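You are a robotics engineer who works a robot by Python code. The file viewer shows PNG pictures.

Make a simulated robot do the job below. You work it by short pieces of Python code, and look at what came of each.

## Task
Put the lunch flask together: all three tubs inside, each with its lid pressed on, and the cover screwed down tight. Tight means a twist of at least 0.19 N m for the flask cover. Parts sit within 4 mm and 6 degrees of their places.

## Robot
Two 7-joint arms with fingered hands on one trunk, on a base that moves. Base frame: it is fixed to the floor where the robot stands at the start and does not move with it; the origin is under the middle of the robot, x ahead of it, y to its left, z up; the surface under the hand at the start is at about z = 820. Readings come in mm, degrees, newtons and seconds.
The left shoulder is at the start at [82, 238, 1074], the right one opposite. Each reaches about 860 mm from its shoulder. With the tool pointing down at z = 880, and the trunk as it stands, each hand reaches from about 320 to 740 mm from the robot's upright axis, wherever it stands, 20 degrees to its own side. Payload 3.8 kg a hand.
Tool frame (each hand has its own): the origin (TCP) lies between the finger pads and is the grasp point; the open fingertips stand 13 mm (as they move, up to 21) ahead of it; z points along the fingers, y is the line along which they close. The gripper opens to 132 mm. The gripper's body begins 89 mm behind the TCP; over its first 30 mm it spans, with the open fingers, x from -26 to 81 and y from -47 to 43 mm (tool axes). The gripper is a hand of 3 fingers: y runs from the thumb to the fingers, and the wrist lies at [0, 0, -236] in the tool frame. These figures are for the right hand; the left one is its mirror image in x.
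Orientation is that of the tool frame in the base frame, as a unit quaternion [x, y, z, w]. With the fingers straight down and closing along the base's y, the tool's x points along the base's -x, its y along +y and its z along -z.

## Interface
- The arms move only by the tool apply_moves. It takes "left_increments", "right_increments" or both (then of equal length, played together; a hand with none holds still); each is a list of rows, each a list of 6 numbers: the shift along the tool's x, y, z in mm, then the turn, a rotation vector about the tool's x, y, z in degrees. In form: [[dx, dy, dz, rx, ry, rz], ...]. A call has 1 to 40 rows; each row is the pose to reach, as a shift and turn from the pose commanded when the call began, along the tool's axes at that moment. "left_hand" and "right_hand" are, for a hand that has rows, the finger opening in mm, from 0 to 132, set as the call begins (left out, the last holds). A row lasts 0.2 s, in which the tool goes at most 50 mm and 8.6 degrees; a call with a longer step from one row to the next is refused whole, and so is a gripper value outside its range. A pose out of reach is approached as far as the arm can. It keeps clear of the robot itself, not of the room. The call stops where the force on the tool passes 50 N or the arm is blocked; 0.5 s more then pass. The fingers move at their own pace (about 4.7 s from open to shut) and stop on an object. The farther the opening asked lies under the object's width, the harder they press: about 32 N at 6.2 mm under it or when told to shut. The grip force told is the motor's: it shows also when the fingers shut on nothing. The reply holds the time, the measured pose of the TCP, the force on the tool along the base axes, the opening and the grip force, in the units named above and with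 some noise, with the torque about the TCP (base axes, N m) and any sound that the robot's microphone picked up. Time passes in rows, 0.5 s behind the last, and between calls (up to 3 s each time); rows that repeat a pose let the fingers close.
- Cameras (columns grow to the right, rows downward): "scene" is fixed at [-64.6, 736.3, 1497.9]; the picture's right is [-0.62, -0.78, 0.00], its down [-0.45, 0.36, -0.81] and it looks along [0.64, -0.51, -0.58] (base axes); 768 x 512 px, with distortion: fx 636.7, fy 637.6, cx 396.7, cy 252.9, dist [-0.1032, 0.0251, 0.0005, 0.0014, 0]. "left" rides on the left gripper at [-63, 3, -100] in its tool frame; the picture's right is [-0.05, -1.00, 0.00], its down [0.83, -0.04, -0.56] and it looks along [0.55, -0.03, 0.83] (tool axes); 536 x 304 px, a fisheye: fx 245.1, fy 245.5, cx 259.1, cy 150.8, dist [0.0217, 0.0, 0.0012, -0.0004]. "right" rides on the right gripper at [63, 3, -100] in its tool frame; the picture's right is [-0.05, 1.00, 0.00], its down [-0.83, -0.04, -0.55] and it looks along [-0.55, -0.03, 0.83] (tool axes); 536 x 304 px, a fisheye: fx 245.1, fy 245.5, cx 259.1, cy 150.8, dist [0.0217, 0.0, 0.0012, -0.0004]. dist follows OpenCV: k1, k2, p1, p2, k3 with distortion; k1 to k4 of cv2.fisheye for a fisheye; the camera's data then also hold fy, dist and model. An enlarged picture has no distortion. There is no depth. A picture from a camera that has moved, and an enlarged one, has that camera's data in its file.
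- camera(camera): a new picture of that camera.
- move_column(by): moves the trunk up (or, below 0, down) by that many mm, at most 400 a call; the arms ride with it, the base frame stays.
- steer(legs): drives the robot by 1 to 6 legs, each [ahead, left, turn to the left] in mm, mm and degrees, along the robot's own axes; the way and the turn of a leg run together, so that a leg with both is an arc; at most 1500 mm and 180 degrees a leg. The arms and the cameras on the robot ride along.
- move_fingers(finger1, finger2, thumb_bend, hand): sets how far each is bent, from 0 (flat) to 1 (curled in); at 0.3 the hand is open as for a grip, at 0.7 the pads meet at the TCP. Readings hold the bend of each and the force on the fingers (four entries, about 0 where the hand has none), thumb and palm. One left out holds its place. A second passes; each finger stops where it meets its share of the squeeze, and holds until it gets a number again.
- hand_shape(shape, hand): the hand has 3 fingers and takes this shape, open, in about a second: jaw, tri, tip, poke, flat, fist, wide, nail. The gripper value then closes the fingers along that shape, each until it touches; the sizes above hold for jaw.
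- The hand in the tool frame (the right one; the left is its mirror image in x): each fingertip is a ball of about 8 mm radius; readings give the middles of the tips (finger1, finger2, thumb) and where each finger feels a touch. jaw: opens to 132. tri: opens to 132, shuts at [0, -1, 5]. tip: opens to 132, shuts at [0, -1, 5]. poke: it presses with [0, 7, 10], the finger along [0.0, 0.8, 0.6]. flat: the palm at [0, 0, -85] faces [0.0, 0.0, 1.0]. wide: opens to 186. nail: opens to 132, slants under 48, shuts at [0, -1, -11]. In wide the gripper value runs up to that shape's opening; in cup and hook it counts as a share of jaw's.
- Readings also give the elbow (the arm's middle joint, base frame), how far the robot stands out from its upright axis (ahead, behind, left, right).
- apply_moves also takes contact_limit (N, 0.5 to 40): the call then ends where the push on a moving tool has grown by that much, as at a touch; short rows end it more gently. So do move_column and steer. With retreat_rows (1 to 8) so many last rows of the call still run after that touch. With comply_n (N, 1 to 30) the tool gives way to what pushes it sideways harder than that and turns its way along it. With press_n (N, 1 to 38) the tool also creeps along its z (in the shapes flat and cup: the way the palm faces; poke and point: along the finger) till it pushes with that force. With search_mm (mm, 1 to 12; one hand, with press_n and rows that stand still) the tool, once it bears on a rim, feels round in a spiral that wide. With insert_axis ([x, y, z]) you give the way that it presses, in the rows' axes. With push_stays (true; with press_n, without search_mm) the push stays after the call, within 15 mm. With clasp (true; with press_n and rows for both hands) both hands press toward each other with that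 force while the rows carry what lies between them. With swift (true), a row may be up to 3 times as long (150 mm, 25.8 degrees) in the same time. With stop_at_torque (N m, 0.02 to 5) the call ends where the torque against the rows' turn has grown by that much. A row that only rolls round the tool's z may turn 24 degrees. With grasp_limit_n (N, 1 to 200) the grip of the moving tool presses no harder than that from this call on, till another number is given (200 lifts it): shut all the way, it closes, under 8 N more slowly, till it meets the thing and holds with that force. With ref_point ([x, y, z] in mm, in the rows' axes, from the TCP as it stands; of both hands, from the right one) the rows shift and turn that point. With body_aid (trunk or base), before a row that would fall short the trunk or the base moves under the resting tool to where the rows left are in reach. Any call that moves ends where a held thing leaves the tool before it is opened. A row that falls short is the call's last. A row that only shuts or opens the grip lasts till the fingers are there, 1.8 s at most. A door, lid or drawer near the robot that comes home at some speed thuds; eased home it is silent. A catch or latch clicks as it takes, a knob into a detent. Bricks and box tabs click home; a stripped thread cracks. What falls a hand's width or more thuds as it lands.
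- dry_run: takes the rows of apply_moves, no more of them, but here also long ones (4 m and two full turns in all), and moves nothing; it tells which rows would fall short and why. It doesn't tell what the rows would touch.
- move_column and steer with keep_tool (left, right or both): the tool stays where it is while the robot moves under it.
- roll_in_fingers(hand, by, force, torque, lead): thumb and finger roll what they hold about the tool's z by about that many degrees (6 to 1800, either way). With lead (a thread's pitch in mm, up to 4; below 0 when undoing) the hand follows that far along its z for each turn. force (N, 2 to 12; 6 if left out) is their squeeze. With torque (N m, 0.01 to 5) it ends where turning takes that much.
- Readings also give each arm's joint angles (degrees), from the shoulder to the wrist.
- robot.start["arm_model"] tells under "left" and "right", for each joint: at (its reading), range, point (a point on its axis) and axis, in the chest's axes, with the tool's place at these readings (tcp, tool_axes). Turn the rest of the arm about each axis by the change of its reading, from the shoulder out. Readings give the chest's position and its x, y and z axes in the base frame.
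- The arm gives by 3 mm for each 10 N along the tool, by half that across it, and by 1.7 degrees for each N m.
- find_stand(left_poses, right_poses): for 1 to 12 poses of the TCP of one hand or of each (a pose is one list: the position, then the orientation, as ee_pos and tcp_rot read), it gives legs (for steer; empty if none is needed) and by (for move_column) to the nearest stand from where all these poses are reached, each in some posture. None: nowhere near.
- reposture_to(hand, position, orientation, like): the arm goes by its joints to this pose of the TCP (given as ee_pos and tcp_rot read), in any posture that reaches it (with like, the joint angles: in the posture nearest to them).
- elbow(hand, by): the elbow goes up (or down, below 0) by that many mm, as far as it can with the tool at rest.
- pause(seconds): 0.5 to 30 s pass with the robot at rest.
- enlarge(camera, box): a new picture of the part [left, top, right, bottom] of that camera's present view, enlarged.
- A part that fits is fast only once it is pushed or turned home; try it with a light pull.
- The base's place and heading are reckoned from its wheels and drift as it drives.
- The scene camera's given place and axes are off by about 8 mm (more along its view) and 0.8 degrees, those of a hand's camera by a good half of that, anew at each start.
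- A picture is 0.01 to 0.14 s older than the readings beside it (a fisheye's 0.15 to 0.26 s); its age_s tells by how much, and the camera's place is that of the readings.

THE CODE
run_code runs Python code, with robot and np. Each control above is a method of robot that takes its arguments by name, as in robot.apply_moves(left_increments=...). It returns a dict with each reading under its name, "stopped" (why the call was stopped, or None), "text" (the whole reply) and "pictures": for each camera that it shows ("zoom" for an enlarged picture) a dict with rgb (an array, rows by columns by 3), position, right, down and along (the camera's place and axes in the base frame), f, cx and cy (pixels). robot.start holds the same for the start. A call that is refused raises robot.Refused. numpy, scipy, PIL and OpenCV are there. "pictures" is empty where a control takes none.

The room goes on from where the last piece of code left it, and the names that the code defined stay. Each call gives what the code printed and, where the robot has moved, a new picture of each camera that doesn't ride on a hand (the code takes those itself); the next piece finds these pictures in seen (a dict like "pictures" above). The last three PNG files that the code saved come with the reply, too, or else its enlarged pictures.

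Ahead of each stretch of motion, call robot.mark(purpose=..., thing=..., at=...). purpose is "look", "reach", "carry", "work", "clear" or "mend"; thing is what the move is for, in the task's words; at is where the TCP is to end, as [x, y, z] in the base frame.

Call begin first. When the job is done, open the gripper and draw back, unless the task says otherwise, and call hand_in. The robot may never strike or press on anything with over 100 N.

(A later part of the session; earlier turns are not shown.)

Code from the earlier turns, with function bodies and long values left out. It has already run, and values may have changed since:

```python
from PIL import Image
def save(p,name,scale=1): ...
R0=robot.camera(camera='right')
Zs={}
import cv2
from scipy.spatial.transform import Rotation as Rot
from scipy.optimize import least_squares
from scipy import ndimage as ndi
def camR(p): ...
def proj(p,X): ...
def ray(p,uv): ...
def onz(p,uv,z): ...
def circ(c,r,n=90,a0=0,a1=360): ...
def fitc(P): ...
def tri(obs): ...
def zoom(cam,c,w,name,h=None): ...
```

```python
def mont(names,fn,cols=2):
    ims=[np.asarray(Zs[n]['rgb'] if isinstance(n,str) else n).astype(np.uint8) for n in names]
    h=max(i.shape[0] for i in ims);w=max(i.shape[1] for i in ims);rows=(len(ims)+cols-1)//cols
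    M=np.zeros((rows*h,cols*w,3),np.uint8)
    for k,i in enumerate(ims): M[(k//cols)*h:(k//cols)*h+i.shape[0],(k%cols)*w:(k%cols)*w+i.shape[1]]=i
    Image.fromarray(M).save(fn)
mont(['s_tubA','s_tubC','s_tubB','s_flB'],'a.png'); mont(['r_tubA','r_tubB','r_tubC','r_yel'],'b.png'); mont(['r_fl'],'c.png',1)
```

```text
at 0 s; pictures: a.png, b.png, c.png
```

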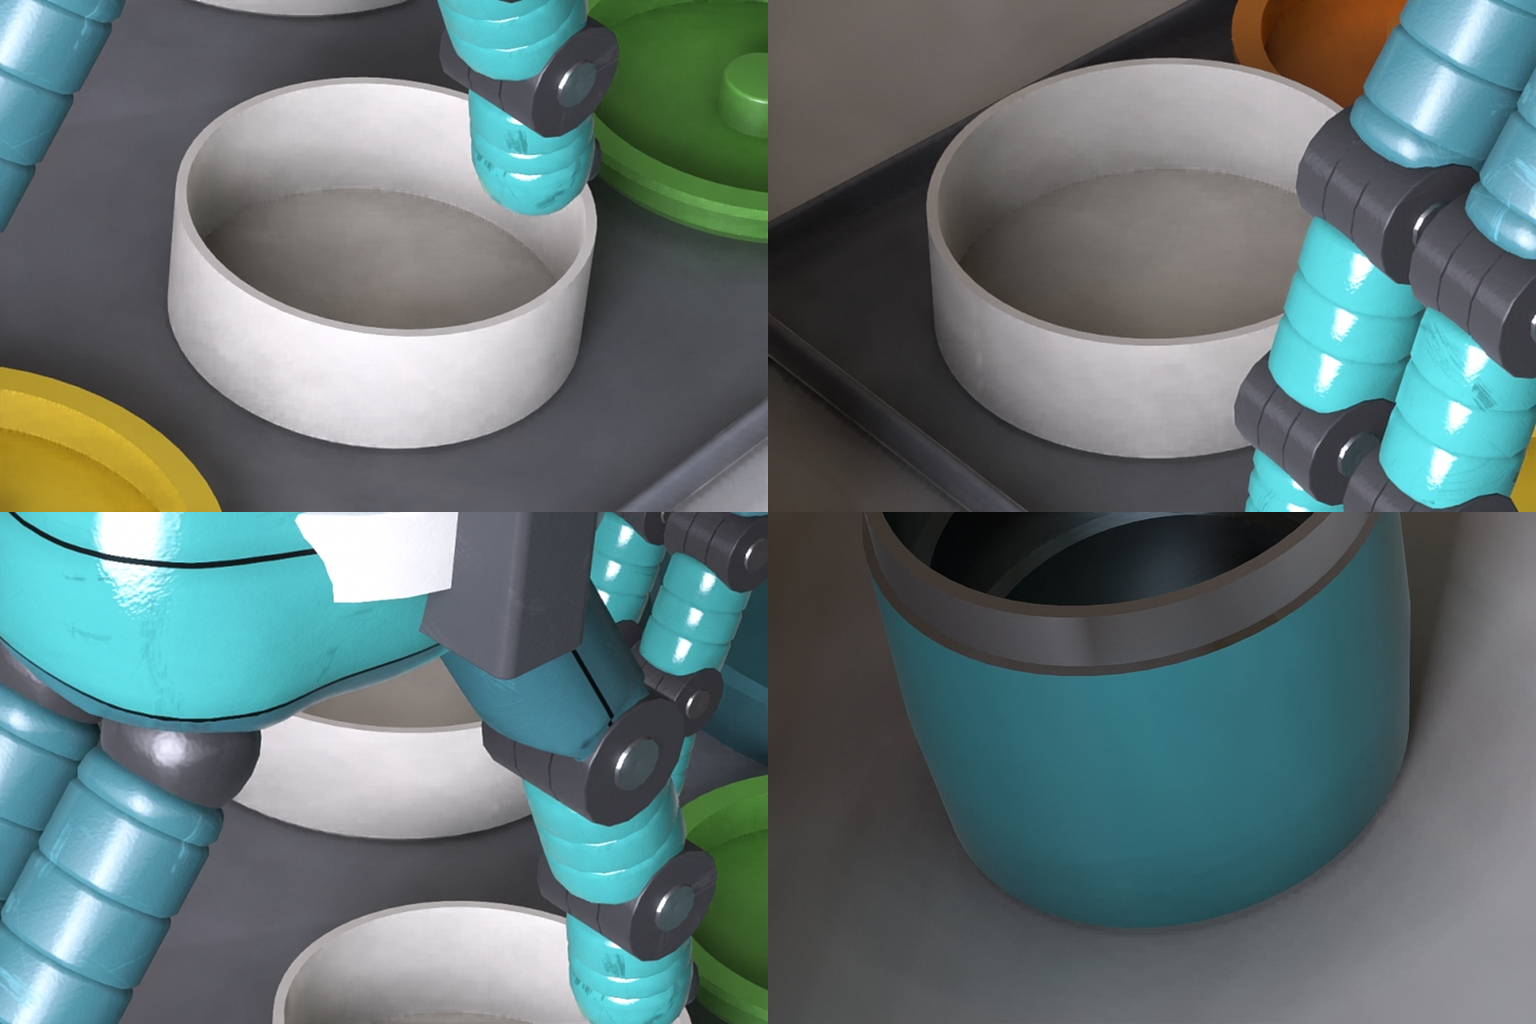

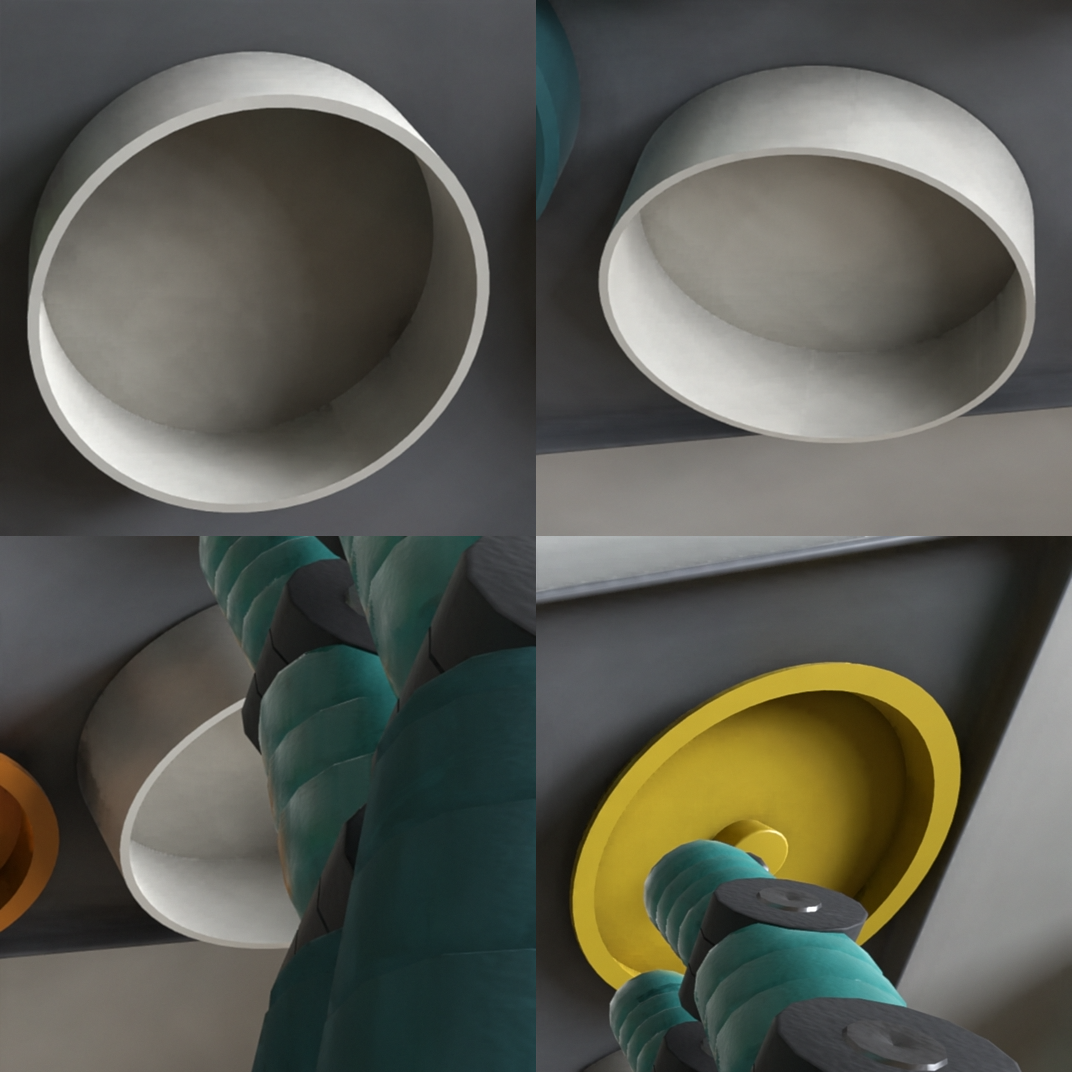

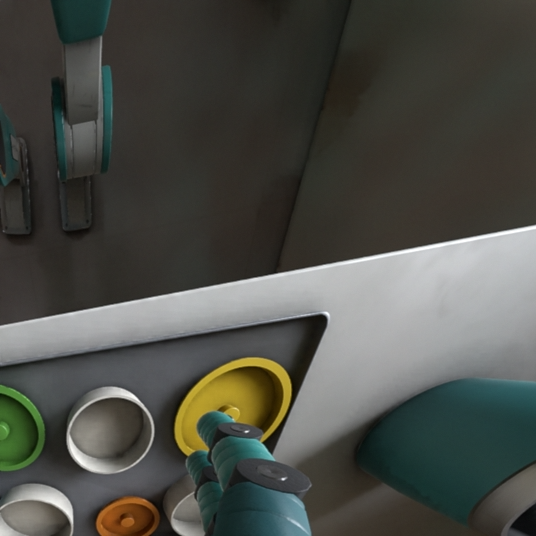

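```python
def snap(p,pts,nrm,w=4,sig=1.0):
    I=np.asarray(p['rgb']).astype(float); I=np.stack([ndi.gaussian_filter(I[...,c],sig) for c in range(3)],-1)
    t=np.arange(-w,w+.01,0.25); out=[];st=[]
    for q,n in zip(pts,nrm):
        tg=np.array([-n[1],n[0]]); prof=0
        for s in (-2,-1,0,1,2):
            xy=q+t[:,None]*n+s*tg
            prof=prof+np.stack([ndi.map_coordinates(I[...,c],[xy[:,1],xy[:,0]],order=1,mode='nearest') for c in range(3)],-1)/5
        g=np.linalg.norm(ndi.gaussian_filter1d(prof,2,axis=0,order=1,mode='nearest'),axis=1)*4
        k=np.argmax(g); out.append(q+t[k]*n); st.append(g[k] if 0<k<len(t)-1 else 0)
    return np.array(out),np.array(st)
OBS=[]  # (pic name, circle name, pts)
def add(pic,cn,pts,sc=1,off=(0,0)):
    OBS.append([pic,cn,(np.array(pts,float)-np.array(off)+0.5)/sc-0.5])
add('s_tubA','A_top',[(175,192),(205,129),(280,88),(360,77),(450,89),(597,220),(575,275),(500,321),(400,336),(300,320),(215,270)])
add('s_tubA','A_bot',[(169,315),(205,380),(280,428),(390,448),(480,434),(560,385)])
add('s_tubC','C_top',[(927,208),(960,133),(1050,78),(1170,58),(1280,76),(950,270),(1040,326),(1160,345),(1260,332)],off=(768,0))
add('s_tubC','C_bot',[(940,345),(985,405),(1070,447),(1160,458),(1230,451)],off=(768,0))
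add('s_tubB','B_top',[(305,715),(350,727),(410,732),(470,726)],off=(0,512))
add('s_tubB','B_bot',[(250,806),(320,831),(400,839),(480,830),(520,818)],off=(0,512))
add('s_grn','G_top',[(310,328),(400,295),(520,284),(650,299),(780,352),(908,515),(860,612),(760,667),(630,683),(500,665),(380,615)],1.5)
add('s_grn','G_in',[(340,352),(430,316),(520,307),(650,324),(780,389),(863,515),(800,615),(630,655),(480,632),(350,568)],1.5)
add('s_grn','G_knob',[(501,475),(560,441),(629,484),(570,516),(520,451),(610,455),(520,502),(612,508)],1.5)
add('s_grn','G_flo',[(400,374),(520,364),(650,382),(760,430),(835,505)],1.5)
add('s_grn','G_bot',[(400,673),(500,712),(620,728),(740,710)],1.5)
add('s_yel','Y_top',[(560,68),(700,87),(850,155),(950,260),(982,375),(940,505),(820,602),(680,645),(560,652),(420,630),(200,515),(150,450)],1.5)
add('s_yel','Y_in',[(560,99),(700,121),(830,186),(915,310),(924,400),(860,517),(740,586),(580,612),(420,593),(215,452)],1.5)
add('s_yel','Y_knob',[(482,350),(555,299),(628,350),(555,398),(503,313),(605,313),(503,385),(605,385)],1.5)
add('s_yel','Y_flo',[(540,157),(650,168),(770,213),(860,285),(915,375)],1.5)
add('s_yel','Y_bot',[(400,665),(480,685),(560,692),(660,684),(760,654)],1.5)
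add('back','O_top',[(305,195),(325,148),(375,122),(440,114)])
add('s_flT','F_in',[(187,360),(230,245),(340,143),(480,83),(610,64),(760,82),(880,155),(925,265),(890,375),(780,480),(640,547),(490,567),(340,541),(225,465)],1.5)
add('s_flT','F_top',[(947,262),(905,385),(790,497),(640,565),(490,584),(340,560),(215,480),(890,135)],1.5)
add('s_flT','F_sho',[(240,597),(350,653),(490,673),(640,655),(790,594),(910,497)],1.5)
add('s_flT','F_shi',[(250,587),(350,638),(490,658),(640,640),(790,580),(905,478)],1.5)
add('s_flT','F_1o',[(420,300),(520,261),(620,245),(700,247),(800,272),(870,312),(330,360)],1.5)
add('s_flT','F_1i',[(290,450),(350,372),(430,318),(530,279),(630,265),(720,271),(820,307),(880,355)],1.5)
add('s_flT','F_2o',[(470,460),(550,425),(640,408),(700,408),(780,422)],1.5)
add('s_flT','F_2i',[(410,530),(480,477),(560,443),(650,428),(720,431)],1.5)
add('s_flB','F_bot',[(980,868),(1050,912),(1140,928),(1230,913),(1320,868),(1385,805)],off=(768,512))
add('r_tubA','A_top',[(28,325),(60,213),(150,126),(280,94),(400,127),(470,205),(489,285),(455,395),(360,482),(230,513),(110,475),(48,405)])
add('r_tubA','A_bot',[(80,135),(160,72),(255,51),(340,70)])
add('r_tubB','B_top',[(599,285),(630,208),(700,164),(800,147),(900,164),(990,217),(1035,310),(1000,385),(920,432),(835,443),(730,420),(640,362)],off=(536,0))
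add('r_tubB','B_bot',[(660,128),(730,81),(820,66),(910,83),(990,132),(1025,185)],off=(536,0))
add('r_tubC','C_top',[(235,703),(170,752),(130,810),(120,855),(140,905),(200,940),(270,948)],off=(0,536))
add('r_tubC','C_bot',[(205,607),(140,650),(95,705),(79,755)],off=(0,536))
add('r_yel','Y_top',[(573,900),(595,975),(600,817),(670,735),(750,682),(835,663),(920,690),(960,770),(940,850),(880,930)],off=(536,536))
add('r_yel','Y_in',[(594,900),(620,820),(680,750),(750,706),(825,690),(900,715),(934,785),(915,850),(870,910)],off=(536,536))
add('r_grn','G_top',[(73,370),(110,230),(220,135),(370,101),(520,138),(660,235),(745,355),(770,480),(735,620),(630,712),(490,741),(330,705),(190,610),(105,490)],1.5)
add('r_grn','G_in',[(122,375),(150,275),(240,188),(370,157),(510,188),(630,270),(700,370),(724,485),(690,605),(600,683),(480,706),(340,675),(215,590),(145,480)],1.5)
add('r_grn','G_knob',[(366,448),(385,408),(425,397),(475,417),(494,460),(480,498),(440,514),(390,495)],1.5)
add('r_org','O_top',[(67,435),(110,325),(230,230),(410,181),(560,208),(660,285),(689,370),(640,480),(520,570),(350,609),(190,580),(95,510)],1.5)
add('r_org','O_in',[(113,420),(150,330),(260,253),(410,219),(540,243),(615,300),(641,375),(595,470),(490,547),(345,581),(210,555),(135,495)],1.5)
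add('r_org','O_knob',[(311,415),(335,377),(385,363),(425,375),(439,403),(415,440),(365,453),(325,440)],1.5)
add('r_cov','K_top',[(150,250),(220,205),(310,188),(380,196),(600,285),(670,360),(715,450),(710,530)],1.5)
add('r_cov','K_ch',[(200,190),(300,170),(400,178),(610,272),(690,355),(735,460)],1.5)
add('r_cov','K_bot',[(260,155),(360,132),(450,143),(700,295),(745,375)],1.5)
add('s_grn','K_top',[(370,130),(450,175),(570,211),(700,226)],1.5)
add('s_grn','K_ch',[(370,158),(450,200),(570,235),(710,250)],1.5)
add('s_grn','K_bot',[(335,232),(380,262),(420,281)],1.5)
for n in ('flask','front','back'): Zs[n]['cam']='scene'
def Tof(rd,h):
    return np.array(rd[h+'_ee_pos'],float),Rot.from_quat(rd[h+'_tcp_rot']).as_matrix()
P0=dict(Ax=492,Ay=108,Ar=50,Bx=620,By=-20,Br=55,Cx=640,Cy=260,Cr=60,Gx=490,Gy=-30,Gr=55,Yx=478,Yy=255,Yr=60,Ox=650,Oy=130,Or=50,
        Kx=590,Ky=-150,Kr=72,Kch=3,Kh=22,Kc=3,z0=824,th=35,lh=14,lw=7,kr=10,kh=14,lf=2,lp=3,Fx=515,Fy=522,Fz=950,Fri=64,Fro=67,Frs=70,Fs=18,F1=45,F2=85,Fr1=59,Fr2=54,Frb=68,tt=4)
def circles(P):
    C={}
    for k in 'ABC':
        C[k+'_top']=(P[k+'x'],P[k+'y'],P['z0']+P['th'],P[k+'r']); C[k+'_bot']=(P[k+'x'],P[k+'y'],P['z0'],P[k+'r'])
        C[k+'_in']=(P[k+'x'],P[k+'y'],P['z0']+P['th'],P[k+'r']-P.get('tw',2))
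    for k in 'GYO':
        x,y,r=P[k+'x'],P[k+'y'],P[k+'r'];z=P['z0']
        C[k+'_top']=(x,y,z+P['lh'],r);C[k+'_in']=(x,y,z+P['lh'],r-P['lw']);C[k+'_knob']=(x,y,z+P['kh'],P['kr']);C[k+'_flo']=(x,y,z+P['lf'],r-P['lw']);C[k+'_bot']=(x,y,z,r-P['lp'])
    x,y,z=P['Kx'],P['Ky'],P['z0']
    C['K_top']=(x,y,z+P['Kh'],P['Kr']-P['Kch']);C['K_ch']=(x,y,z+P['Kh']-P['Kc'],P['Kr']);C['K_bot']=(x,y,z,P['Kr'])
    x,y,z=P['Fx'],P['Fy'],P['Fz']
    C['F_in']=(x,y,z,P['Fri']);C['F_top']=(x,y,z,P['Fro']);C['F_sho']=(x,y,z-P['Fs'],P['Frs']);C['F_shi']=(x,y,z-P['Fs'],P['Fro'])
    C['F_1o']=(x,y,z-P['F1'],P['Fri']);C['F_1i']=(x,y,z-P['F1'],P['Fr1']);C['F_2o']=(x,y,z-P['F2'],P['Fr1']);C['F_2i']=(x,y,z-P['F2'],P['Fr2']);C['F_bot']=(x,y,P['z0']-P['tt'],P['Frb'])
    return C
for c in ('scene','right','left'):
    for k in range(6): P0[c+str(k)]=0.
def corr(p,P):
    c=p['cam']; R=camR(p); d=np.array([P[c+str(k)] for k in range(6)])
    R2=Rot.from_rotvec(np.radians(d[:3])).as_matrix()@R
    q=dict(p); q['right'],q['down'],q['along']=R2; q['position']=np.asarray(p['position'])+R.T@d[3:]
    return q
PRI={'z0':(824,6),'tt':(4,2),'Kch':(3,2),'Kc':(3,2)}
for k in range(3):
    PRI['scene%d'%k]=(0,0.5);PRI['right%d'%k]=(0,0.3);PRI['left%d'%k]=(0,0.3)
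    PRI['scene%d'%(k+3)]=(0,5 if k<2 else 9);PRI['right%d'%(k+3)]=(0,2.7 if k<2 else 4);PRI['left%d'%(k+3)]=(0,2.7 if k<2 else 4)
def cres(q,c,pts):
    X=onz(q,pts,c[2]); a=np.arctan2(X[:,1]-c[1],X[:,0]-c[0])
    for it in range(3):
        f=lambda a: proj(q,np.c_[c[0]+c[3]*np.cos(a),c[1]+c[3]*np.sin(a),np.full(len(a),c[2])])
        u=f(a); t=(f(a+1e-4)-u)/1e-4
        if it<2: a=a+np.clip(np.sum((pts-u)*t,1)/np.sum(t*t,1),-.3,.3)
    t/=np.linalg.norm(t,axis=1)[:,None]
    return (pts-u)[:,0]*t[:,1]-(pts-u)[:,1]*t[:,0]
def solve(P0,obs,sig=1.5,fixed=(),verbose=True):
    keys=[k for k in P0 if k not in fixed]
    def fun(v):
        P=dict(P0);P.update(zip(keys,v));C=circles(P);r=[];cache={}
        for pic,cn,pts in obs:
            if pic not in cache: cache[pic]=corr(Zs[pic],P)
            r.append(cres(cache[pic],C[cn],pts)/sig*min(1,np.sqrt(12/len(pts))))
        r.append(np.array([(P[k]-m)/s for k,(m,s) in PRI.items() if k in keys]))
        r.append((v-v0)/300)
        for e in EXTRA: r.append(np.ravel(e(P)))
        return np.concatenate(r)
    v0=np.array([P0[k] for k in keys],float)
    s=least_squares(fun,v0,loss='soft_l1',x_scale='jac',max_nfev=40); P=dict(P0);P.update(zip(keys,s.x))
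    sd=np.sqrt(np.diag(np.linalg.inv(s.jac.T@s.jac)))
    if verbose: print('cost',s.cost,' '.join('%s=%.2f(%.1f)'%(k,P[k],e) for k,e in zip(keys,sd)))
    return P
EXTRA=[]
P1=solve(P0,OBS)
C=circles(P1)
print([(pic,cn,round(float(np.sqrt(np.mean(cres(corr(Zs[pic],P1),C[cn],pts)**2))),1)) for pic,cn,pts in OBS])
```

```text
cost 109.398220173996 Ax=487.24(3.4) Ay=106.54(2.7) Ar=49.79(0.5) Bx=634.78(4.3) By=-4.24(3.2) Br=61.23(0.6) Cx=616.00(4.0) Cy=258.93(3.2) Cr=55.50(0.5) Gx=482.05(3.6) Gy=-28.11(3.1) Gr=57.25(0.5) Yx=476.63(3.4) Yy=251.48(2.9) Yr=63.37(0.6) Ox=652.40(4.3) Oy=146.95(3.0) Or=51.10(0.5) Kx=565.31(4.2) Ky=-142.89(3.9) Kr=74.86(1.0) Kch=3.62(0.5) Kh=20.55(0.7) Kc=2.51(0.6) z0=824.15(3.9) th=34.19(0.4) lh=13.47(0.3) lw=7.74(0.1) kr=10.76(0.1) kh=12.65(0.3) lf=1.74(0.4) lp=5.60(0.4) Fx=519.72(4.2) Fy=518.22(4.5) Fz=946.66(3.9) Fri=65.03(0.7) Fro=69.12(0.7) Frs=72.28(0.8) Fs=18.63(0.5) F1=46.77(0.6) F2=86.03(1.0) Fr1=59.20(0.7) Fr2=53.24(0.8) Frb=67.44(1.1) tt=4.00(2.0) scene0=0.16(0.1) scene1=-0.22(0.2) scene2=0.39(0.1) scene3=-0.24(3.8) scene4=-7.55(3.4) scene5=-1.44(8.3) right0=-0.48(0.1) right1=-0.05(0.2) right2=0.01(0.2) right3=0.29(2.6) right4=-1.13(2.8) right5=1.44(3.5) left0=0.00(0.3) left1=0.00(0.3) left2=0.00(0.3) left3=0.00(2.7) left4=0.00(2.7) left5=0.00(4.0)
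[('s_tubA', 'A_top', 1.2), ('s_tubA', 'A_bot', 1.6), ('s_tubC', 'C_top', 1.0), ('s_tubC', 'C_bot', 0.8), ('s_tubB', 'B_top', 1.6), ('s_tubB', 'B_bot', 0.9), ('s_grn', 'G_top', 2.1), ('s_grn', 'G_in', 1.2), ('s_grn', 'G_knob', 1.1), ('s_grn', 'G_flo', 1.5), ('s_grn', 'G_bot', 2.1), ('s_yel', 'Y_top', 1.7), ('s_yel', 'Y_in', 1.7), ('s_yel', 'Y_knob', 0.7), ('s_yel', 'Y_flo', 1.8), ('s_yel', 'Y_bot', 0.4), ('back', 'O_top', 1.3), ('s_flT', 'F_in', 0.9), ('s_flT', 'F_top', 2.1), ('s_flT', 'F_sho', 0.4), ('s_flT', 'F_shi', 1.4), ('s_flT', 'F_1o', 1.4), ('s_flT', 'F_1i', 0.8), ('s_flT', 'F_2o', 0.7), ('s_flT', 'F_2i', 1.0), ('s_flB', 'F_bot', 1.7), ('r_tubA', 'A_top', 1.6), ('r_tubA', 'A_bot', 1.0), ('r_tubB', 'B_top', 1.9), ('r_tubB', 'B_bot', 0.6), ('r_tubC', 'C_top', 0.6), ('r_tubC', 'C_bot', 1.4), ('r_yel', 'Y_top', 1.8), ('r_yel', 'Y_in', 1.9), ('r_grn', 'G_top', 2.1), ('r_grn', 'G_in', 1.2), ('r_grn', 'G_knob', 0.8), ('r_org', 'O_top', 1.5), ('r_org', 'O_in', 1.5), ('r_org', 'O_knob', 0.7), ('r_cov', 'K_top', 0.9), ('r_cov', 'K_ch', 0.9), ('r_cov', 'K_bot', 1.5), ('s_grn', 'K_top', 1.0), ('s_grn', 'K_ch', 1.1), ('s_grn', 'K_bot', 3.8)]
at 0 s; pictures: none, as the robot has not moved
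```

```python
def cpts(q,c,a):
    f=lambda a: proj(q,np.c_[c[0]+c[3]*np.cos(a),c[1]+c[3]*np.sin(a),np.full(len(a),c[2])])
    u=f(a);t=f(a+1e-4)-u;t/=np.linalg.norm(t,axis=1)[:,None];return u,np.c_[t[:,1],-t[:,0]]
def refine(obs,P,w=4):
    C=circles(P);out=[]
    for pic,cn,pts in obs:
        q=corr(Zs[pic],P);c=C[cn];X=onz(q,pts,c[2]);a=np.arctan2(X[:,1]-c[1],X[:,0]-c[0])
        u,n=cpts(q,c,a); off=np.sum((pts-u)*n,1)
        aa=np.concatenate([a-0.03,a,a+0.03]);u,n=cpts(q,c,aa);u=u+n*np.tile(off,3)[:,None]
        h,wd=q['rgb'].shape[:2];ok=(u[:,0]>3)&(u[:,0]<wd-4)&(u[:,1]>3)&(u[:,1]<h-4)
        s,st=snap(q,u[ok],n[ok],w);s=s[st>1.5]
        if len(s)>2: out.append([pic,cn,s])
    return out
OB2=refine(OBS,P1,3)
P2=solve(P1,OB2,sig=0.7)
def rep(obs,P):
    C=circles(P)
    print([(pic,cn,round(float(np.mean(r)),1),round(float(np.std(r)),1)) for pic,cn,pts in obs for r in [cres(corr(Zs[pic],P),C[cn],pts)]])
rep(OB2,P2)
for n in ['s_tubA','s_grn','r_tubA','r_grn','r_yel','r_org']: print(n,{k:v for k,v in Zs[n].items() if k in('f','cx','cy','fy')})
```

```text
cost 265.9635528026523 Ax=487.61(3.4) Ay=106.57(2.7) Ar=49.85(0.5) Bx=635.10(4.2) By=-4.21(3.2) Br=61.46(0.6) Cx=616.79(3.9) Cy=259.12(3.2) Cr=55.68(0.5) Gx=482.50(3.5) Gy=-27.97(3.1) Gr=57.33(0.5) Yx=477.03(3.3) Yy=251.60(2.9) Yr=63.43(0.6) Ox=653.23(4.2) Oy=147.12(3.0) Or=51.29(0.5) Kx=564.97(4.1) Ky=-141.96(3.8) Kr=74.39(0.7) Kch=3.32(0.2) Kh=21.05(0.3) Kc=2.70(0.2) z0=824.43(3.9) th=34.03(0.3) lh=13.22(0.2) lw=7.70(0.1) kr=10.77(0.1) kh=12.13(0.2) lf=1.39(0.1) lp=5.20(0.1) Fx=520.49(3.9) Fy=518.22(4.6) Fz=946.19(3.8) Fri=65.32(0.6) Fro=69.41(0.7) Frs=72.53(0.7) Fs=18.09(0.2) F1=47.01(0.5) F2=85.93(0.9) Fr1=59.35(0.6) Fr2=53.31(0.5) Frb=68.08(0.7) tt=4.00(2.0) scene0=0.09(0.0) scene1=-0.18(0.2) scene2=0.34(0.1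) scene3=0.19(3.7) scene4=-6.59(3.0) scene5=-2.02(8.4) right0=-0.42(0.0) right1=-0.08(0.1) right2=-0.04(0.2) right3=0.36(2.6) right4=-1.03(2.8) right5=1.72(3.6) left0=0.00(0.3) left1=0.00(0.3) left2=0.00(0.3) left3=0.00(2.7) left4=0.00(2.7) left5=0.00(4.0)
[('s_tubA', 'A_top', 0.0, 0.3), ('s_tubA', 'A_bot', 0.2, 0.2), ('s_tubC', 'C_top', -0.3, 0.4), ('s_tubC', 'C_bot', 0.1, 0.3), ('s_tubB', 'B_top', 1.2, 2.0), ('s_tubB', 'B_bot', 0.0, 0.2), ('s_grn', 'G_top', 0.3, 0.3), ('s_grn', 'G_in', -0.3, 0.3), ('s_grn', 'G_knob', 0.1, 1.2), ('s_grn', 'G_flo', -0.2, 0.3), ('s_grn', 'G_bot', 0.7, 1.9), ('s_yel', 'Y_top', -1.1, 2.4), ('s_yel', 'Y_in', 0.6, 1.3), ('s_yel', 'Y_knob', -0.2, 0.5), ('s_yel', 'Y_flo', 0.2, 0.4), ('s_yel', 'Y_bot', -0.0, 0.5), ('back', 'O_top', -0.4, 0.9), ('s_flT', 'F_in', 0.0, 0.2), ('s_flT', 'F_top', -0.1, 0.5), ('s_flT', 'F_sho', -0.0, 0.5), ('s_flT', 'F_shi', 0.0, 0.5), ('s_flT', 'F_1o', 0.0, 0.4), ('s_flT', 'F_1i', 0.0, 0.2), ('s_flT', 'F_2o', -0.0, 0.2), ('s_flT', 'F_2i', 0.0, 0.1), ('s_flB', 'F_bot', -0.6, 1.7), ('r_tubA', 'A_top', -0.2, 0.3), ('r_tubA', 'A_bot', 0.0, 0.3), ('r_tubB', 'B_top', 0.7, 2.4), ('r_tubB', 'B_bot', -0.1, 0.2), ('r_tubC', 'C_top', -0.3, 0.1), ('r_tubC', 'C_bot', 0.4, 0.2), ('r_yel', 'Y_top', -0.1, 0.7), ('r_yel', 'Y_in', -0.1, 0.8), ('r_grn', 'G_top', -0.1, 1.3), ('r_grn', 'G_in', 0.1, 0.4), ('r_grn', 'G_knob', 0.2, 0.6), ('r_org', 'O_top', 0.2, 0.4), ('r_org', 'O_in', -0.0, 1.1), ('r_org', 'O_knob', 0.3, 0.9), ('r_cov', 'K_top', 0.2, 0.6), ('r_cov', 'K_ch', 0.6, 0.3), ('r_cov', 'K_bot', 0.2, 0.3), ('s_grn', 'K_top', -0.3, 0.6), ('s_grn', 'K_ch', -0.2, 0.5), ('s_grn', 'K_bot', -2.0, 0.9)]
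s_tubA {'f': 4387.0, 'cx': -220.5, 'cy': -0.7}
s_grn {'f': 4371.6, 'cx': -606.4, 'cy': 241.7}
r_tubA {'f': 1150.1, 'cx': 39.6, 'cy': 474.7}
r_grn {'f': 1069.7, 'cx': 632.3, 'cy': 473.5}
r_yel {'f': 724.6, 'cx': -315.4, 'cy': 490.1}
r_org {'f': 1428.3, 'cx': -134.2, 'cy': -92.2}
at 0 s; pictures: none, as the robot has not moved
```

```python
S0=dict(robot.start['pictures']['scene']);S0['cam']='scene'
q=corr(S0,P2)
print('table edge',onz(q,[(330,508),(450,410),(585,300)],820),'wall',onz(q,[(0,370),(200,275),(390,187)],820),'tray',onz(q,[(298,291),(432,391)],830))
def Rdown(yaw):  # yaw 0: tool x=-X, y=+Y
    return Rot.from_euler('z',yaw,degrees=True).as_matrix()@np.diag([-1.,1,-1])
last=robot.start
def rows_to(p0,R0,poses):
    return [[float(v) for v in np.r_[R0.T@(np.asarray(p,float)-p0),np.degrees(Rot.from_matrix(R0.T@R).as_rotvec())]] for p,R in poses]
p0,R0_=Tof(last,'left')
seq=[(653,147,950),(653,147,843),(653,147,900),(488,107,900),(488,107,866),(500,250,1010),(520,518,1010),(520,518,864),(520,518,990),(482,-28,920),(482,-28,843),(482,-28,900),(617,259,900),(617,259,866),(600,300,1010),(520,518,1010),(520,518,903),(520,518,990),(477,252,950),(477,252,843),(477,252,900),(635,-4,900),(635,-4,866),(600,200,1010)]
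for yaw in (0,-45,-90):
    r=robot.dry_run(left_increments=rows_to(p0,R0_,[(s,Rdown(yaw)) for s in seq])); print(yaw,r['text'])
print(r.keys())
```

```text
table edge [[322.02 524.74 820.  ]
 [346.07 309.19 820.  ]
 [379.68 -30.99 820.  ]] wall [[815.35 798.79 820.  ]
 [845.38 452.23 820.  ]
 [883.4   -5.99 820.  ]] tray [[688.25 343.29 830.  ]
 [381.3  312.03 830.  ]]
Traceback (most recent call last):
  File "code10", line 13, in <module>
    r=robot.dry_run(left_increments=rows_to(p0,R0_,[(s,Rdown(yaw)) for s in seq])); print(yaw,r['text'])
Refused: row 24 goes too far
at 0 s; pictures: scene
```

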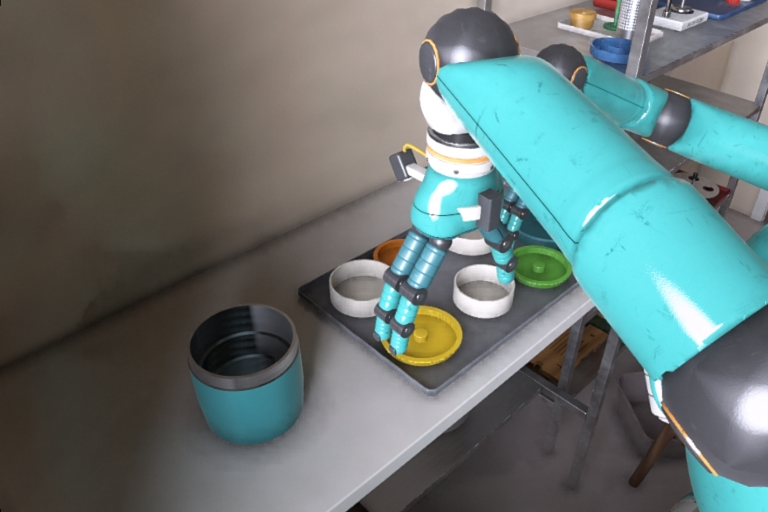

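```python
AM=robot.start['arm_model']
def fk(h,qd,rd,full=False):
    m=AM[h];R=np.eye(3);t=np.zeros(3);pts=[]
    for i in range(7):
        a=np.array(m['axis'][i]);a=a/np.linalg.norm(a);p=np.array(m['point'][i]);pts.append(R@p+t)
        Ri=Rot.from_rotvec(a*np.radians(qd[i]-m['at'][i])).as_matrix()
        t=R@(p-Ri@p)+t;R=R@Ri
    Cc=np.array(rd['chest axes']).T;c=np.array(rd['chest position'])
    pos=Cc@(R@np.array(m['tcp'])+t)+c;Ro=Cc@R@np.array(m['tool_axes']).T
    if full: return pos,Ro,np.array(pts)@Cc.T+c
    return pos,Ro
print(fk('left',last['left_joint angles'],last,True))
def ik(h,p,R,rd,q0=None):
    rg=np.array(AM[h]['range']);mid=rg.mean(1);hw=(rg[:,1]-rg[:,0])/2
    q0=np.clip(np.array(rd[h+'_joint angles'] if q0 is None else q0,float),rg[:,0]+1,rg[:,1]-1)
    def f(q):
        pp,RR=fk(h,q,rd);return np.r_[pp-p,200*Rot.from_matrix(RR@R.T).as_rotvec(),1.0*((q-mid)/hw)**5]
    s=least_squares(f,q0,bounds=(rg[:,0],rg[:,1]));return s.x,np.linalg.norm(s.fun[:6])
for s in [(653,147,950),(653,147,843),(488,107,900),(520,518,1010),(520,518,864),(482,-28,920),(482,-28,843),(617,259,866),(477,252,950),(477,252,843),(635,-4,866),(565,-142,880)]:
    qq,e=ik('left',np.array(s),Rdown(0),last);print(s,qq.round(0),round(e,1),fk('left',qq,last,True)[2][3].round(0))
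pr,Rr=Tof(last,'right')
for part in (seq[:9],[(480,400,1020)]+seq[9:17],[(480,400,1020)]+seq[18:]):
    r=robot.dry_run(left_increments=rows_to(p0,R0_,[(s,Rdown(0)) for s in part]),right_increments=rows_to(pr,Rr,[((480,-330,990),Rdown(0)) for s in part])); print(r['text'])
```

```text
(array([ 266.77,  399.23, 1117.3 ]), array([[-1.,  0.,  0.],
       [ 0.,  1.,  0.],
       [-0.,  0., -1.]]), array([[  57.72,  174.  , 1068.91],
       [  82.22,  238.4 , 1073.52],
       [  45.09,  306.23, 1131.63],
       [ -15.94,  465.99, 1281.81],
       [  75.71,  457.49, 1320.24],
       [ 266.62,  399.18, 1353.71],
       [ 266.61,  399.24, 1298.7 ]]))
(653, 147, 950) [-55. 147.  90.  85. -75.  67. -46.] 96.1 [ 300.  420. 1175.]
(653, 147, 843) [119.  43. -94.  57. -73.  80. -53.] 0.0 [ 401.  302. 1123.]
(488, 107, 900) [-55. 147.  90. 107. -76.  72. -25.] 44.3 [ 300.  420. 1174.]
(520, 518, 1010) [ 134.   94. -101.   70.  -73.   98.  -87.] 0.0 [ 225.  505. 1197.]
(520, 518, 864) [105.  94. -88.  78. -75.  80. -84.] 0.0 [ 224.  522. 1145.]
(482, -28, 920) [-51. 147.  90. 115. -76.  56. -16.] 122.6 [ 298.  417. 1186.]
(482, -28, 843) [-62. 147.  90. 117. -87.  50. -14.] 132.7 [ 303.  427. 1148.]
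(617, 259, 866) [119.  63. -94.  74. -75.  80. -56.] 0.0 [ 358.  401. 1146.]
(477, 252, 950) [-36. 138.  70. 101. -64.  81. -44.] 0.0 [ 253.  448. 1221.]
(477, 252, 843) [113.  81. -89. 113. -83.  76. -34.] 0.0 [ 292.  477. 1146.]
(635, -4, 866) [-62. 147.  90. 102. -84.  47. -30.] 169.3 [ 303.  427. 1147.]
(565, -142, 880) [-59. 147.  90. 114. -86.  38. -16.] 230.0 [ 302.  424. 1158.]
every row is in reach
left fingertips at the last pose, as now bent (base frame): [[532.0, 591.0, 985.0], [508.0, 592.0, 985.0], [520.0, 443.0, 986.0]]
right fingertips at the last pose, as now bent (base frame): [[467.0, -256.0, 984.0], [491.0, -256.0, 984.0], [478.0, -405.0, 985.0]]
left hand would fall short: row 2, 3, 4, 5, 6, 7, 8 (row 2: joint 2 at its end (1 is at the shoulder); short by 217.0 mm and 0.0 degrees; another posture of the arm reaches the last pose; with body_aid the robot looks for a place from which the rows are in reach)
left fingertips at the last pose, as now bent (base frame): [[532.0, 591.0, 898.0], [508.0, 591.0, 898.0], [520.0, 442.0, 899.0]]
right fingertips at the last pose, as now bent (base frame): [[467.0, -256.0, 984.0], [491.0, -256.0, 984.0], [478.0, -405.0, 985.0]]
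left hand would fall short: row 5, 6, 7 (row 5: joint 2 at its end (1 is at the shoulder); short by 248.0 mm and 0.0 degrees; another posture of the arm reaches the last pose; with body_aid the robot looks for a place from which the rows are in reach)
left fingertips at the last pose, as now bent (base frame): [[612.0, 274.0, 1005.0], [588.0, 274.0, 1005.0], [600.0, 125.0, 1006.0]]
right fingertips at the last pose, as now bent (base frame): [[467.0, -256.0, 984.0], [491.0, -256.0, 984.0], [478.0, -405.0, 985.0]]
at 0 s; pictures: scene
```

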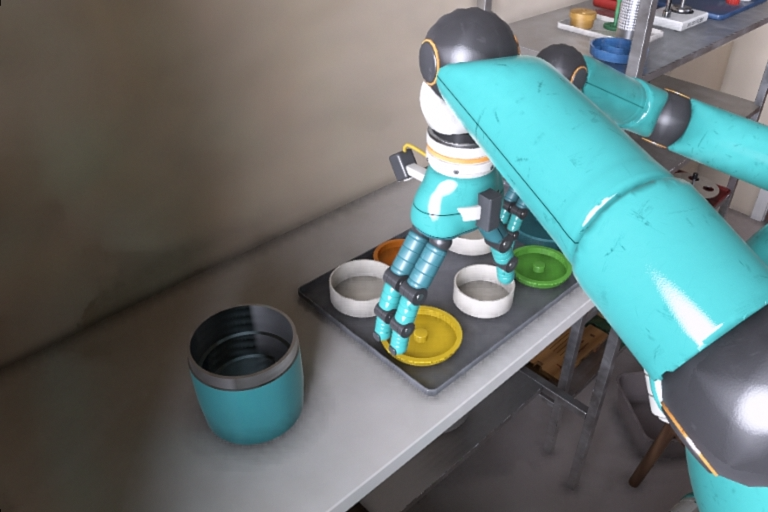

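```python
seqA=[(653,147,930),(653,147,843),(488,107,880),(520,518,1010),(520,518,864),(520,518,990),(482,-28,920),(482,-28,843),(617,259,880),(520,518,1010),(477,252,843),(635,-4,866),(635,-4,930),(520,518,1010)]
for yaw in (0,-30,30):
    r=robot.dry_run(left_increments=rows_to(p0,R0_,[(s,Rdown(yaw)) for s in seqA]),right_increments=rows_to(pr,Rr,[((480,-330,990),Rdown(0)) for s in seqA])); print(yaw,r['text'])
qq=np.array([119,43,-94,57,-73,80,-53.])
for s in seqA+[(565,-142,880)]:
    qq,e=ik('left',np.array(s),Rdown(0),last,qq);print(s,qq.round(0),round(e,1),fk('left',qq,last,True)[2][3].round(0))
qq=None
for s in [(565,-142,880),(565,-142,980),(480,-330,990),(520,-280,980)]:
  for yaw in (0,90,-90):
    q1,e=ik('right',np.array(s),Rdown(yaw),last);print(s,yaw,q1.round(0),round(e,1),fk('right',q1,last,True)[2][3].round(0))
```

```text
0 every row is in reach
left fingertips at the last pose, as now bent (base frame): [[532.0, 592.0, 1005.0], [508.0, 592.0, 1005.0], [520.0, 443.0, 1006.0]]
right fingertips at the last pose, as now bent (base frame): [[467.0, -256.0, 984.0], [491.0, -256.0, 984.0], [478.0, -405.0, 985.0]]
-30 every row is in reach
left fingertips at the last pose, as now bent (base frame): [[568.0, 576.0, 1005.0], [547.0, 588.0, 1005.0], [483.0, 453.0, 1006.0]]
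right fingertips at the last pose, as now bent (base frame): [[467.0, -256.0, 984.0], [491.0, -256.0, 984.0], [478.0, -405.0, 985.0]]
30 every row is in reach
left fingertips at the last pose, as now bent (base frame): [[494.0, 588.0, 1005.0], [473.0, 576.0, 1005.0], [558.0, 453.0, 1006.0]]
right fingertips at the last pose, as now bent (base frame): [[467.0, -256.0, 984.0], [491.0, -256.0, 984.0], [478.0, -405.0, 985.0]]
(653, 147, 930) [129.  44. -99.  54. -66.  86. -55.] 0.0 [ 393.  294. 1175.]
(653, 147, 843) [119.  43. -94.  57. -73.  80. -53.] 0.0 [ 401.  302. 1123.]
(488, 107, 880) [125.  59. -91. 106. -77.  78. -19.] 0.0 [ 366.  375. 1171.]
(520, 518, 1010) [ 134.   94. -101.   70.  -73.   98.  -87.] 0.0 [ 225.  505. 1197.]
(520, 518, 864) [105.  94. -88.  78. -75.  80. -84.] 0.0 [ 224.  522. 1145.]
(520, 518, 990) [130.  94. -99.  72. -73.  95. -86.] 0.0 [ 223.  509. 1189.]
(482, -28, 920) [132.  38. -90.  90. -71.  81. -12.] 0.0 [ 392.  255. 1193.]
(482, -28, 843) [124.  36. -91.  92. -79.  76. -10.] 0.0 [ 405.  253. 1145.]
(617, 259, 880) [121.  63. -95.  74. -73.  81. -56.] 0.0 [ 356.  400. 1154.]
(520, 518, 1010) [ 134.   94. -101.   70.  -73.   98.  -87.] 0.0 [ 225.  505. 1197.]
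(477, 252, 843) [113.  81. -89. 113. -83.  76. -34.] 0.0 [ 292.  477. 1146.]
(635, -4, 866) [125.  23. -95.  43. -69.  83. -46.] 0.0 [ 404.  184. 1128.]
(635, -4, 930) [131.  23. -98.  40. -63.  88. -48.] 0.0 [ 396.  176. 1164.]
(520, 518, 1010) [ 134.   94. -101.   70.  -73.   98.  -87.] 0.0 [ 225.  505. 1197.]
(565, -142, 880) [130.   6. -94.  35. -67.  85. -35.] 0.0 [ 372.   86. 1130.]
(565, -142, 880) 0 [122.  57. -91.  88. 104. -81. -35.] 0.0 [ 373. -367. 1158.]
(565, -142, 880) 90 [ 121.   57.  -90.   88.  103.  -81. -125.] 0.0 [ 373. -368. 1154.]
(565, -142, 880) -90 [122.  57. -91.  88. 104. -81.  55.] 0.0 [ 373. -367. 1158.]
(565, -142, 980) 0 [134.  58. -93.  83. 113. -89. -38.] 0.0 [ 359. -358. 1212.]
(565, -142, 980) 90 [ 133.   58.  -91.   83.  112.  -89. -128.] 0.0 [ 360. -359. 1208.]
(565, -142, 980) -90 [134.  58. -93.  83. 113. -89.  52.] 0.0 [ 359. -358. 1212.]
(480, -330, 990) 0 [133.  92. -92. 104. 110. -93. -50.] 0.0 [ 235. -499. 1200.]
(480, -330, 990) 90 [ 131.   92.  -90.  104.  110.  -94. -140.] 0.0 [ 236. -500. 1197.]
(480, -330, 990) -90 [133.  92. -92. 104. 110. -93.  40.] 0.0 [ 235. -499. 1200.]
(520, -280, 980) 0 [132.  81. -93.  97. 111. -90. -47.] 0.0 [ 283. -463. 1205.]
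(520, -280, 980) 90 [ 131.   81.  -91.   97.  110.  -91. -137.] 0.0 [ 285. -464. 1201.]
(520, -280, 980) -90 [132.  81. -93.  97. 111. -90.  43.] 0.0 [ 283. -462. 1205.]
at 0 s; pictures: scene
```

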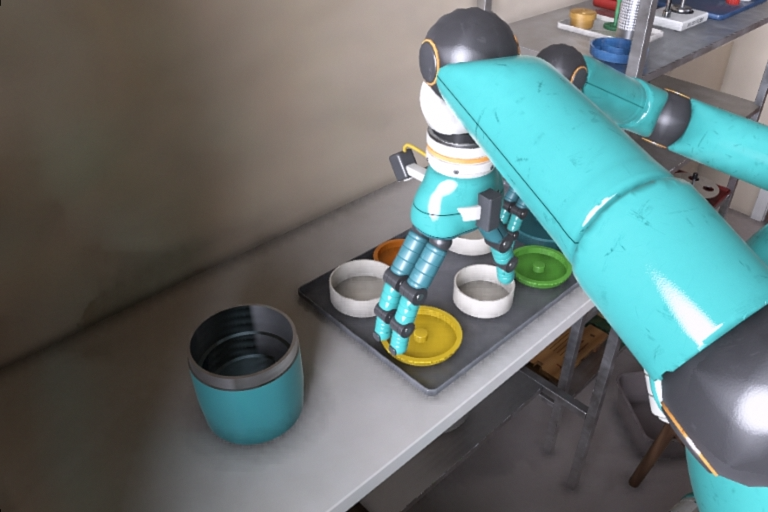

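```python
Rp=dict(R0['pictures']['right']);Rp['cam']='right';qr=corr(Rp,P2)
print('table corner',onz(qr,[(24,80),(60,160)],820))
zoom('scene',(660,110),216,'tmp',h=220); save(Zs['tmp'],'a.png',1.5)
zoom('right',(50,160),100,'tmp2',h=150); save(Zs['tmp2'],'b.png',1.5)
zoom('scene',(600,400),216,'tmp3',h=220); save(Zs['tmp3'],'c.png',1.5)
```

```text
table corner [[ 402.83 -291.2   820.  ]
 [ 549.88 -283.73  820.  ]]
at 0 s; pictures: a.png, b.png, c.png
```

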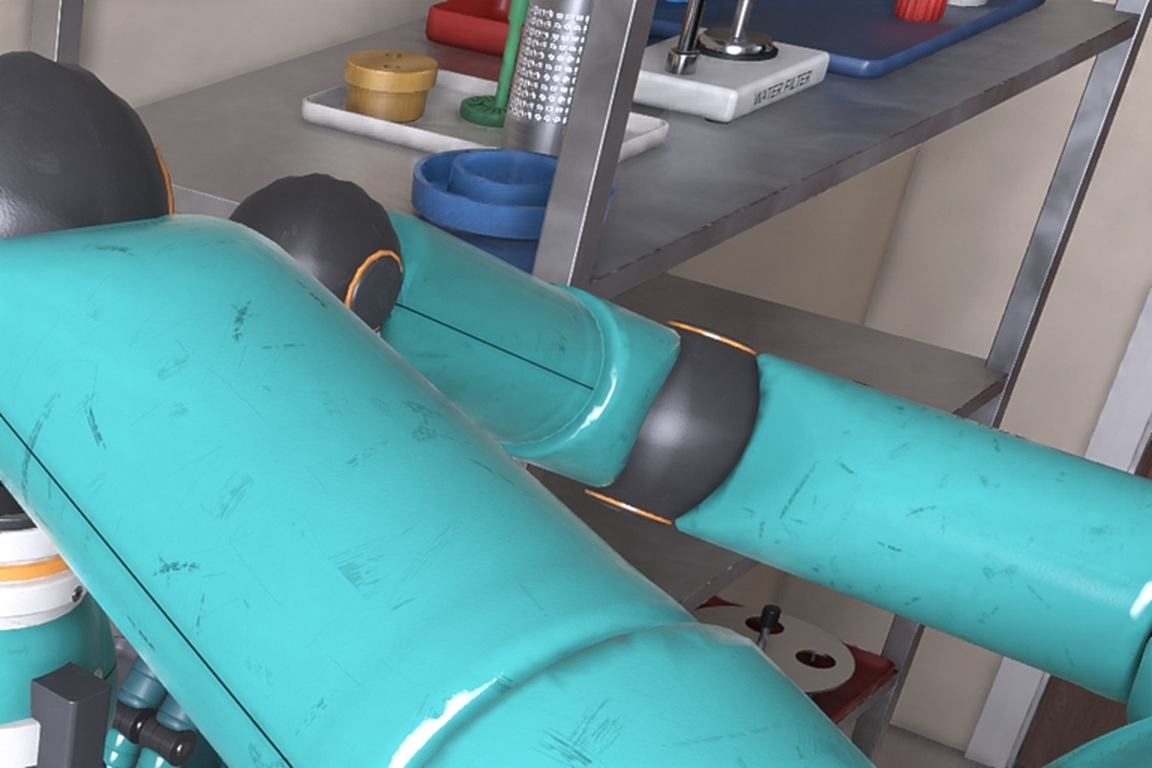

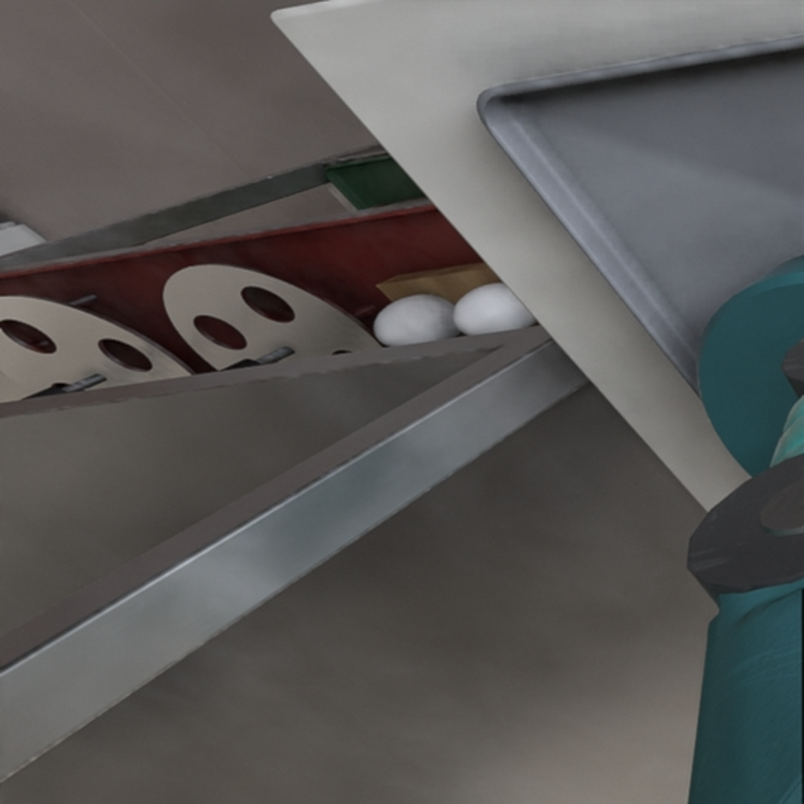

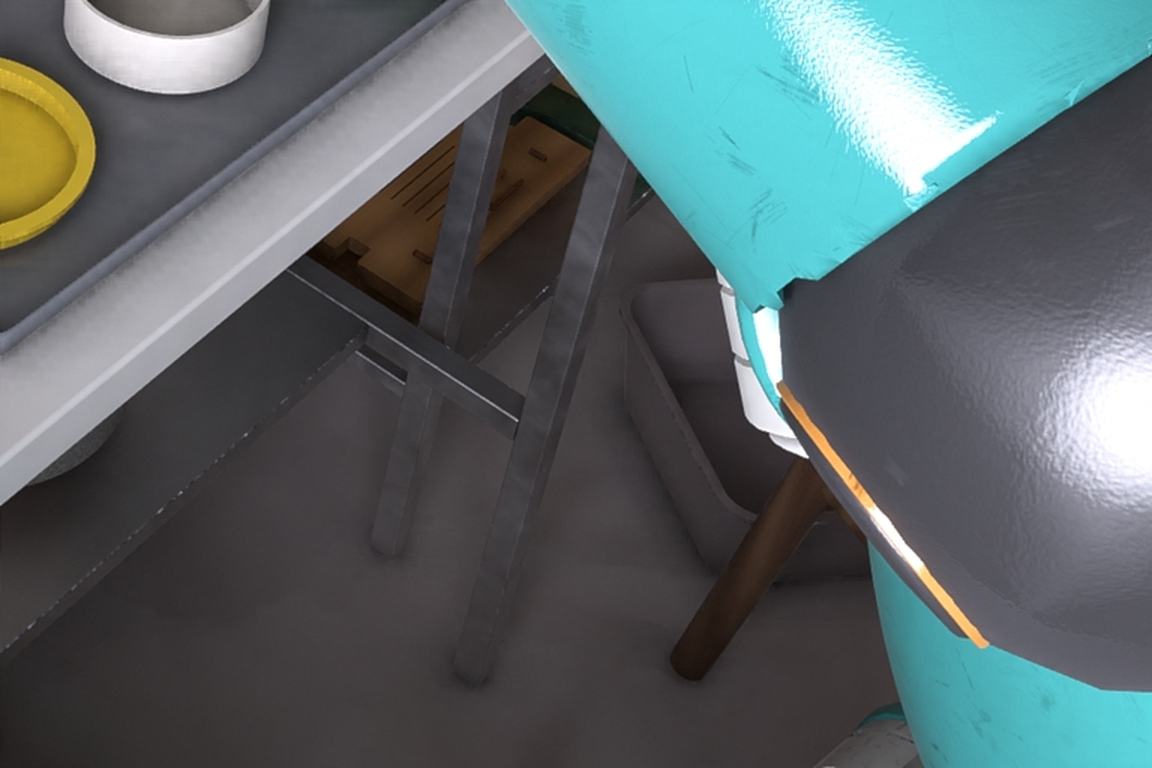

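```python
print('feet',onz(corr(Zs['tmp3'],P2),np.array([(388,552),(472,680),(690,672)])/1.5,0))
a=corr(Zs['tmp'],P2);b=corr(Zs['tmp2'],P2)
d1=ray(a,np.array([(572,280),(634,5)])/1.5);d2=ray(b,np.array([(0,675),(550,340)])/1.5)
print(d1,d2)
for i in range(2):
    A=np.c_[d1[i,:2],-d2[i,:2]];t=np.linalg.solve(A,(b['position']-a['position'])[:2]);print(a['position']+t[0]*d1[i],b['position']+t[1]*d2[i])
```

```text
feet [[ 544.26 -313.65    0.  ]
 [ 422.59 -272.02    0.  ]
 [ 318.99 -414.96    0.  ]]
[[ 0.47 -0.82 -0.31]
 [ 0.49 -0.85 -0.21]] [[ 0.39 -0.88 -0.29]
 [ 0.33 -0.75 -0.57]]
[ 546.01 -325.51 1099.64] [ 546.01 -325.51  957.67]
[ 537.73 -308.41 1247.53] [ 537.73 -308.41  801.6 ]
at 0 s; pictures: none, as the robot has not moved
```

```python
from scipy.spatial.transform import Slerp
from scipy.interpolate import splprep,splev
def path(pa,Ra,wps,Rb=None,v=42,wv=7.5,rad=45,acc=14):
    W=[np.asarray(pa,float)]+[np.asarray(w,float) for w in wps];D=[W[0]]
    for i in range(1,len(W)-1):
        a,b,c=W[i-1],W[i],W[i+1];la,lc=np.linalg.norm(a-b),np.linalg.norm(c-b)
        rr=rad[i-1] if hasattr(rad,'__len__') else rad
        s=b+(a-b)/la*min(rr,la*(0.5 if i>1 else 0.9));e=b+(c-b)/lc*min(rr,lc*(0.5 if i<len(W)-2 else 0.9))
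        D+=[(1-t)**2*s+2*t*(1-t)*b+t*t*e for t in np.linspace(0,1,15)]
    D.append(W[-1]);D=np.array(D);S=np.r_[0,np.cumsum(np.linalg.norm(np.diff(D,axis=0),axis=1))];Lg=S[-1]
    Rb=Ra if Rb is None else Rb;rv=Rot.from_matrix(Rb@Ra.T).as_rotvec();ang=np.degrees(np.linalg.norm(rv))
    for n in range(1,200):
        k=np.arange(1,n+1);w=np.minimum(np.minimum(acc*k,acc*(n+1-k)),v).astype(float)
        if w.sum()>=Lg and ang*w.max()/w.sum()<=wv: break
    u=np.cumsum(w)/w.sum()
    return [(np.array([np.interp(x*Lg,S,D[:,j]) for j in range(3)]),Rot.from_rotvec(rv*x).as_matrix()@Ra) for x in u]
def show(r,hs=('left',)):
    print('t',r['time'],'stopped:',r['stopped'])
    for h in hs:
        p,R=Tof(r,h);yaw=np.degrees(np.arctan2(-R[1,0],-R[0,0]))
        print(h,'pos',p,'yaw %.1f'%yaw,'tilt',np.degrees(R[:2,2]),'F',r[h+'_force'],'T',r[h+'_ft_torque'],'w',r[h+'_gripper_width'],'gf',r[h+'_gripper_force'])
        print('   ff',r[h+'_finger forces'],'tips',r[h+'_fingertips'],'q',r[h+'_joint angles'])
    ex=[l for l in r['text'].split('\n') if l.split(':')[0] not in robot.start]
    if ex: print('   ',ex)
LOG=[]
def run(left=None,right=None,base=None,**kw):
    global last
    a={};n=max(len(left or []),len(right or []))
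    for h,ps in (('left',left),('right',right)):
        if ps:
            ps=list(ps)+[ps[-1]]*(n-len(ps));p,R=(base or {}).get(h,Tof(last,h));a[h+'_increments']=rows_to(p,R,ps)
    last=robot.apply_moves(**a,**kw);LOG.append(last)
    show(last,[h for h,ps in (('left',left),('right',right)) if ps]);return last
pl,Rl=Tof(last,'left');pr,Rr=Tof(last,'right')
PL=path(pl,Rl,[(640,160,1000),(653,147,925)],Rdown(0),rad=70)
PR=path(pr,Rr,[(380,-250,985)],Rdown(50))
print(len(PL),len(PR))
PR2=PR+[PR[-1]]*(len(PL)-len(PR))
d=robot.dry_run(left_increments=rows_to(pl,Rl,PL),right_increments=rows_to(pr,Rr,PR2));print(d['text'])
if d['text'].startswith('every'):
    robot.mark(purpose='reach',thing='lid of the small tub',at=[653,147,925])
    run(left=PL,right=PR,left_hand=36)
    show(last,('left','right'));print(last['chest position'],last['left_elbow'],last['right_elbow'],last['pictures'].keys())
```

```text
15 10
left hand would fall short: row 9, 10, 11, 12, 13, 14, 15 (row 9: joint 2 at its end (1 is at the shoulder); short by 8.0 mm and 0.0 degrees; another posture of the arm reaches the last pose; with body_aid the robot looks for a place from which the rows are in reach)
left fingertips at the last pose, as now bent (base frame): [[665.0, 220.0, 920.0], [641.0, 220.0, 920.0], [653.0, 71.0, 922.0]]
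right fingertips at the last pose, as now bent (base frame): [[314.0, -212.0, 979.0], [330.0, -194.0, 979.0], [436.0, -299.0, 980.0]]
at 0 s; pictures: scene
```

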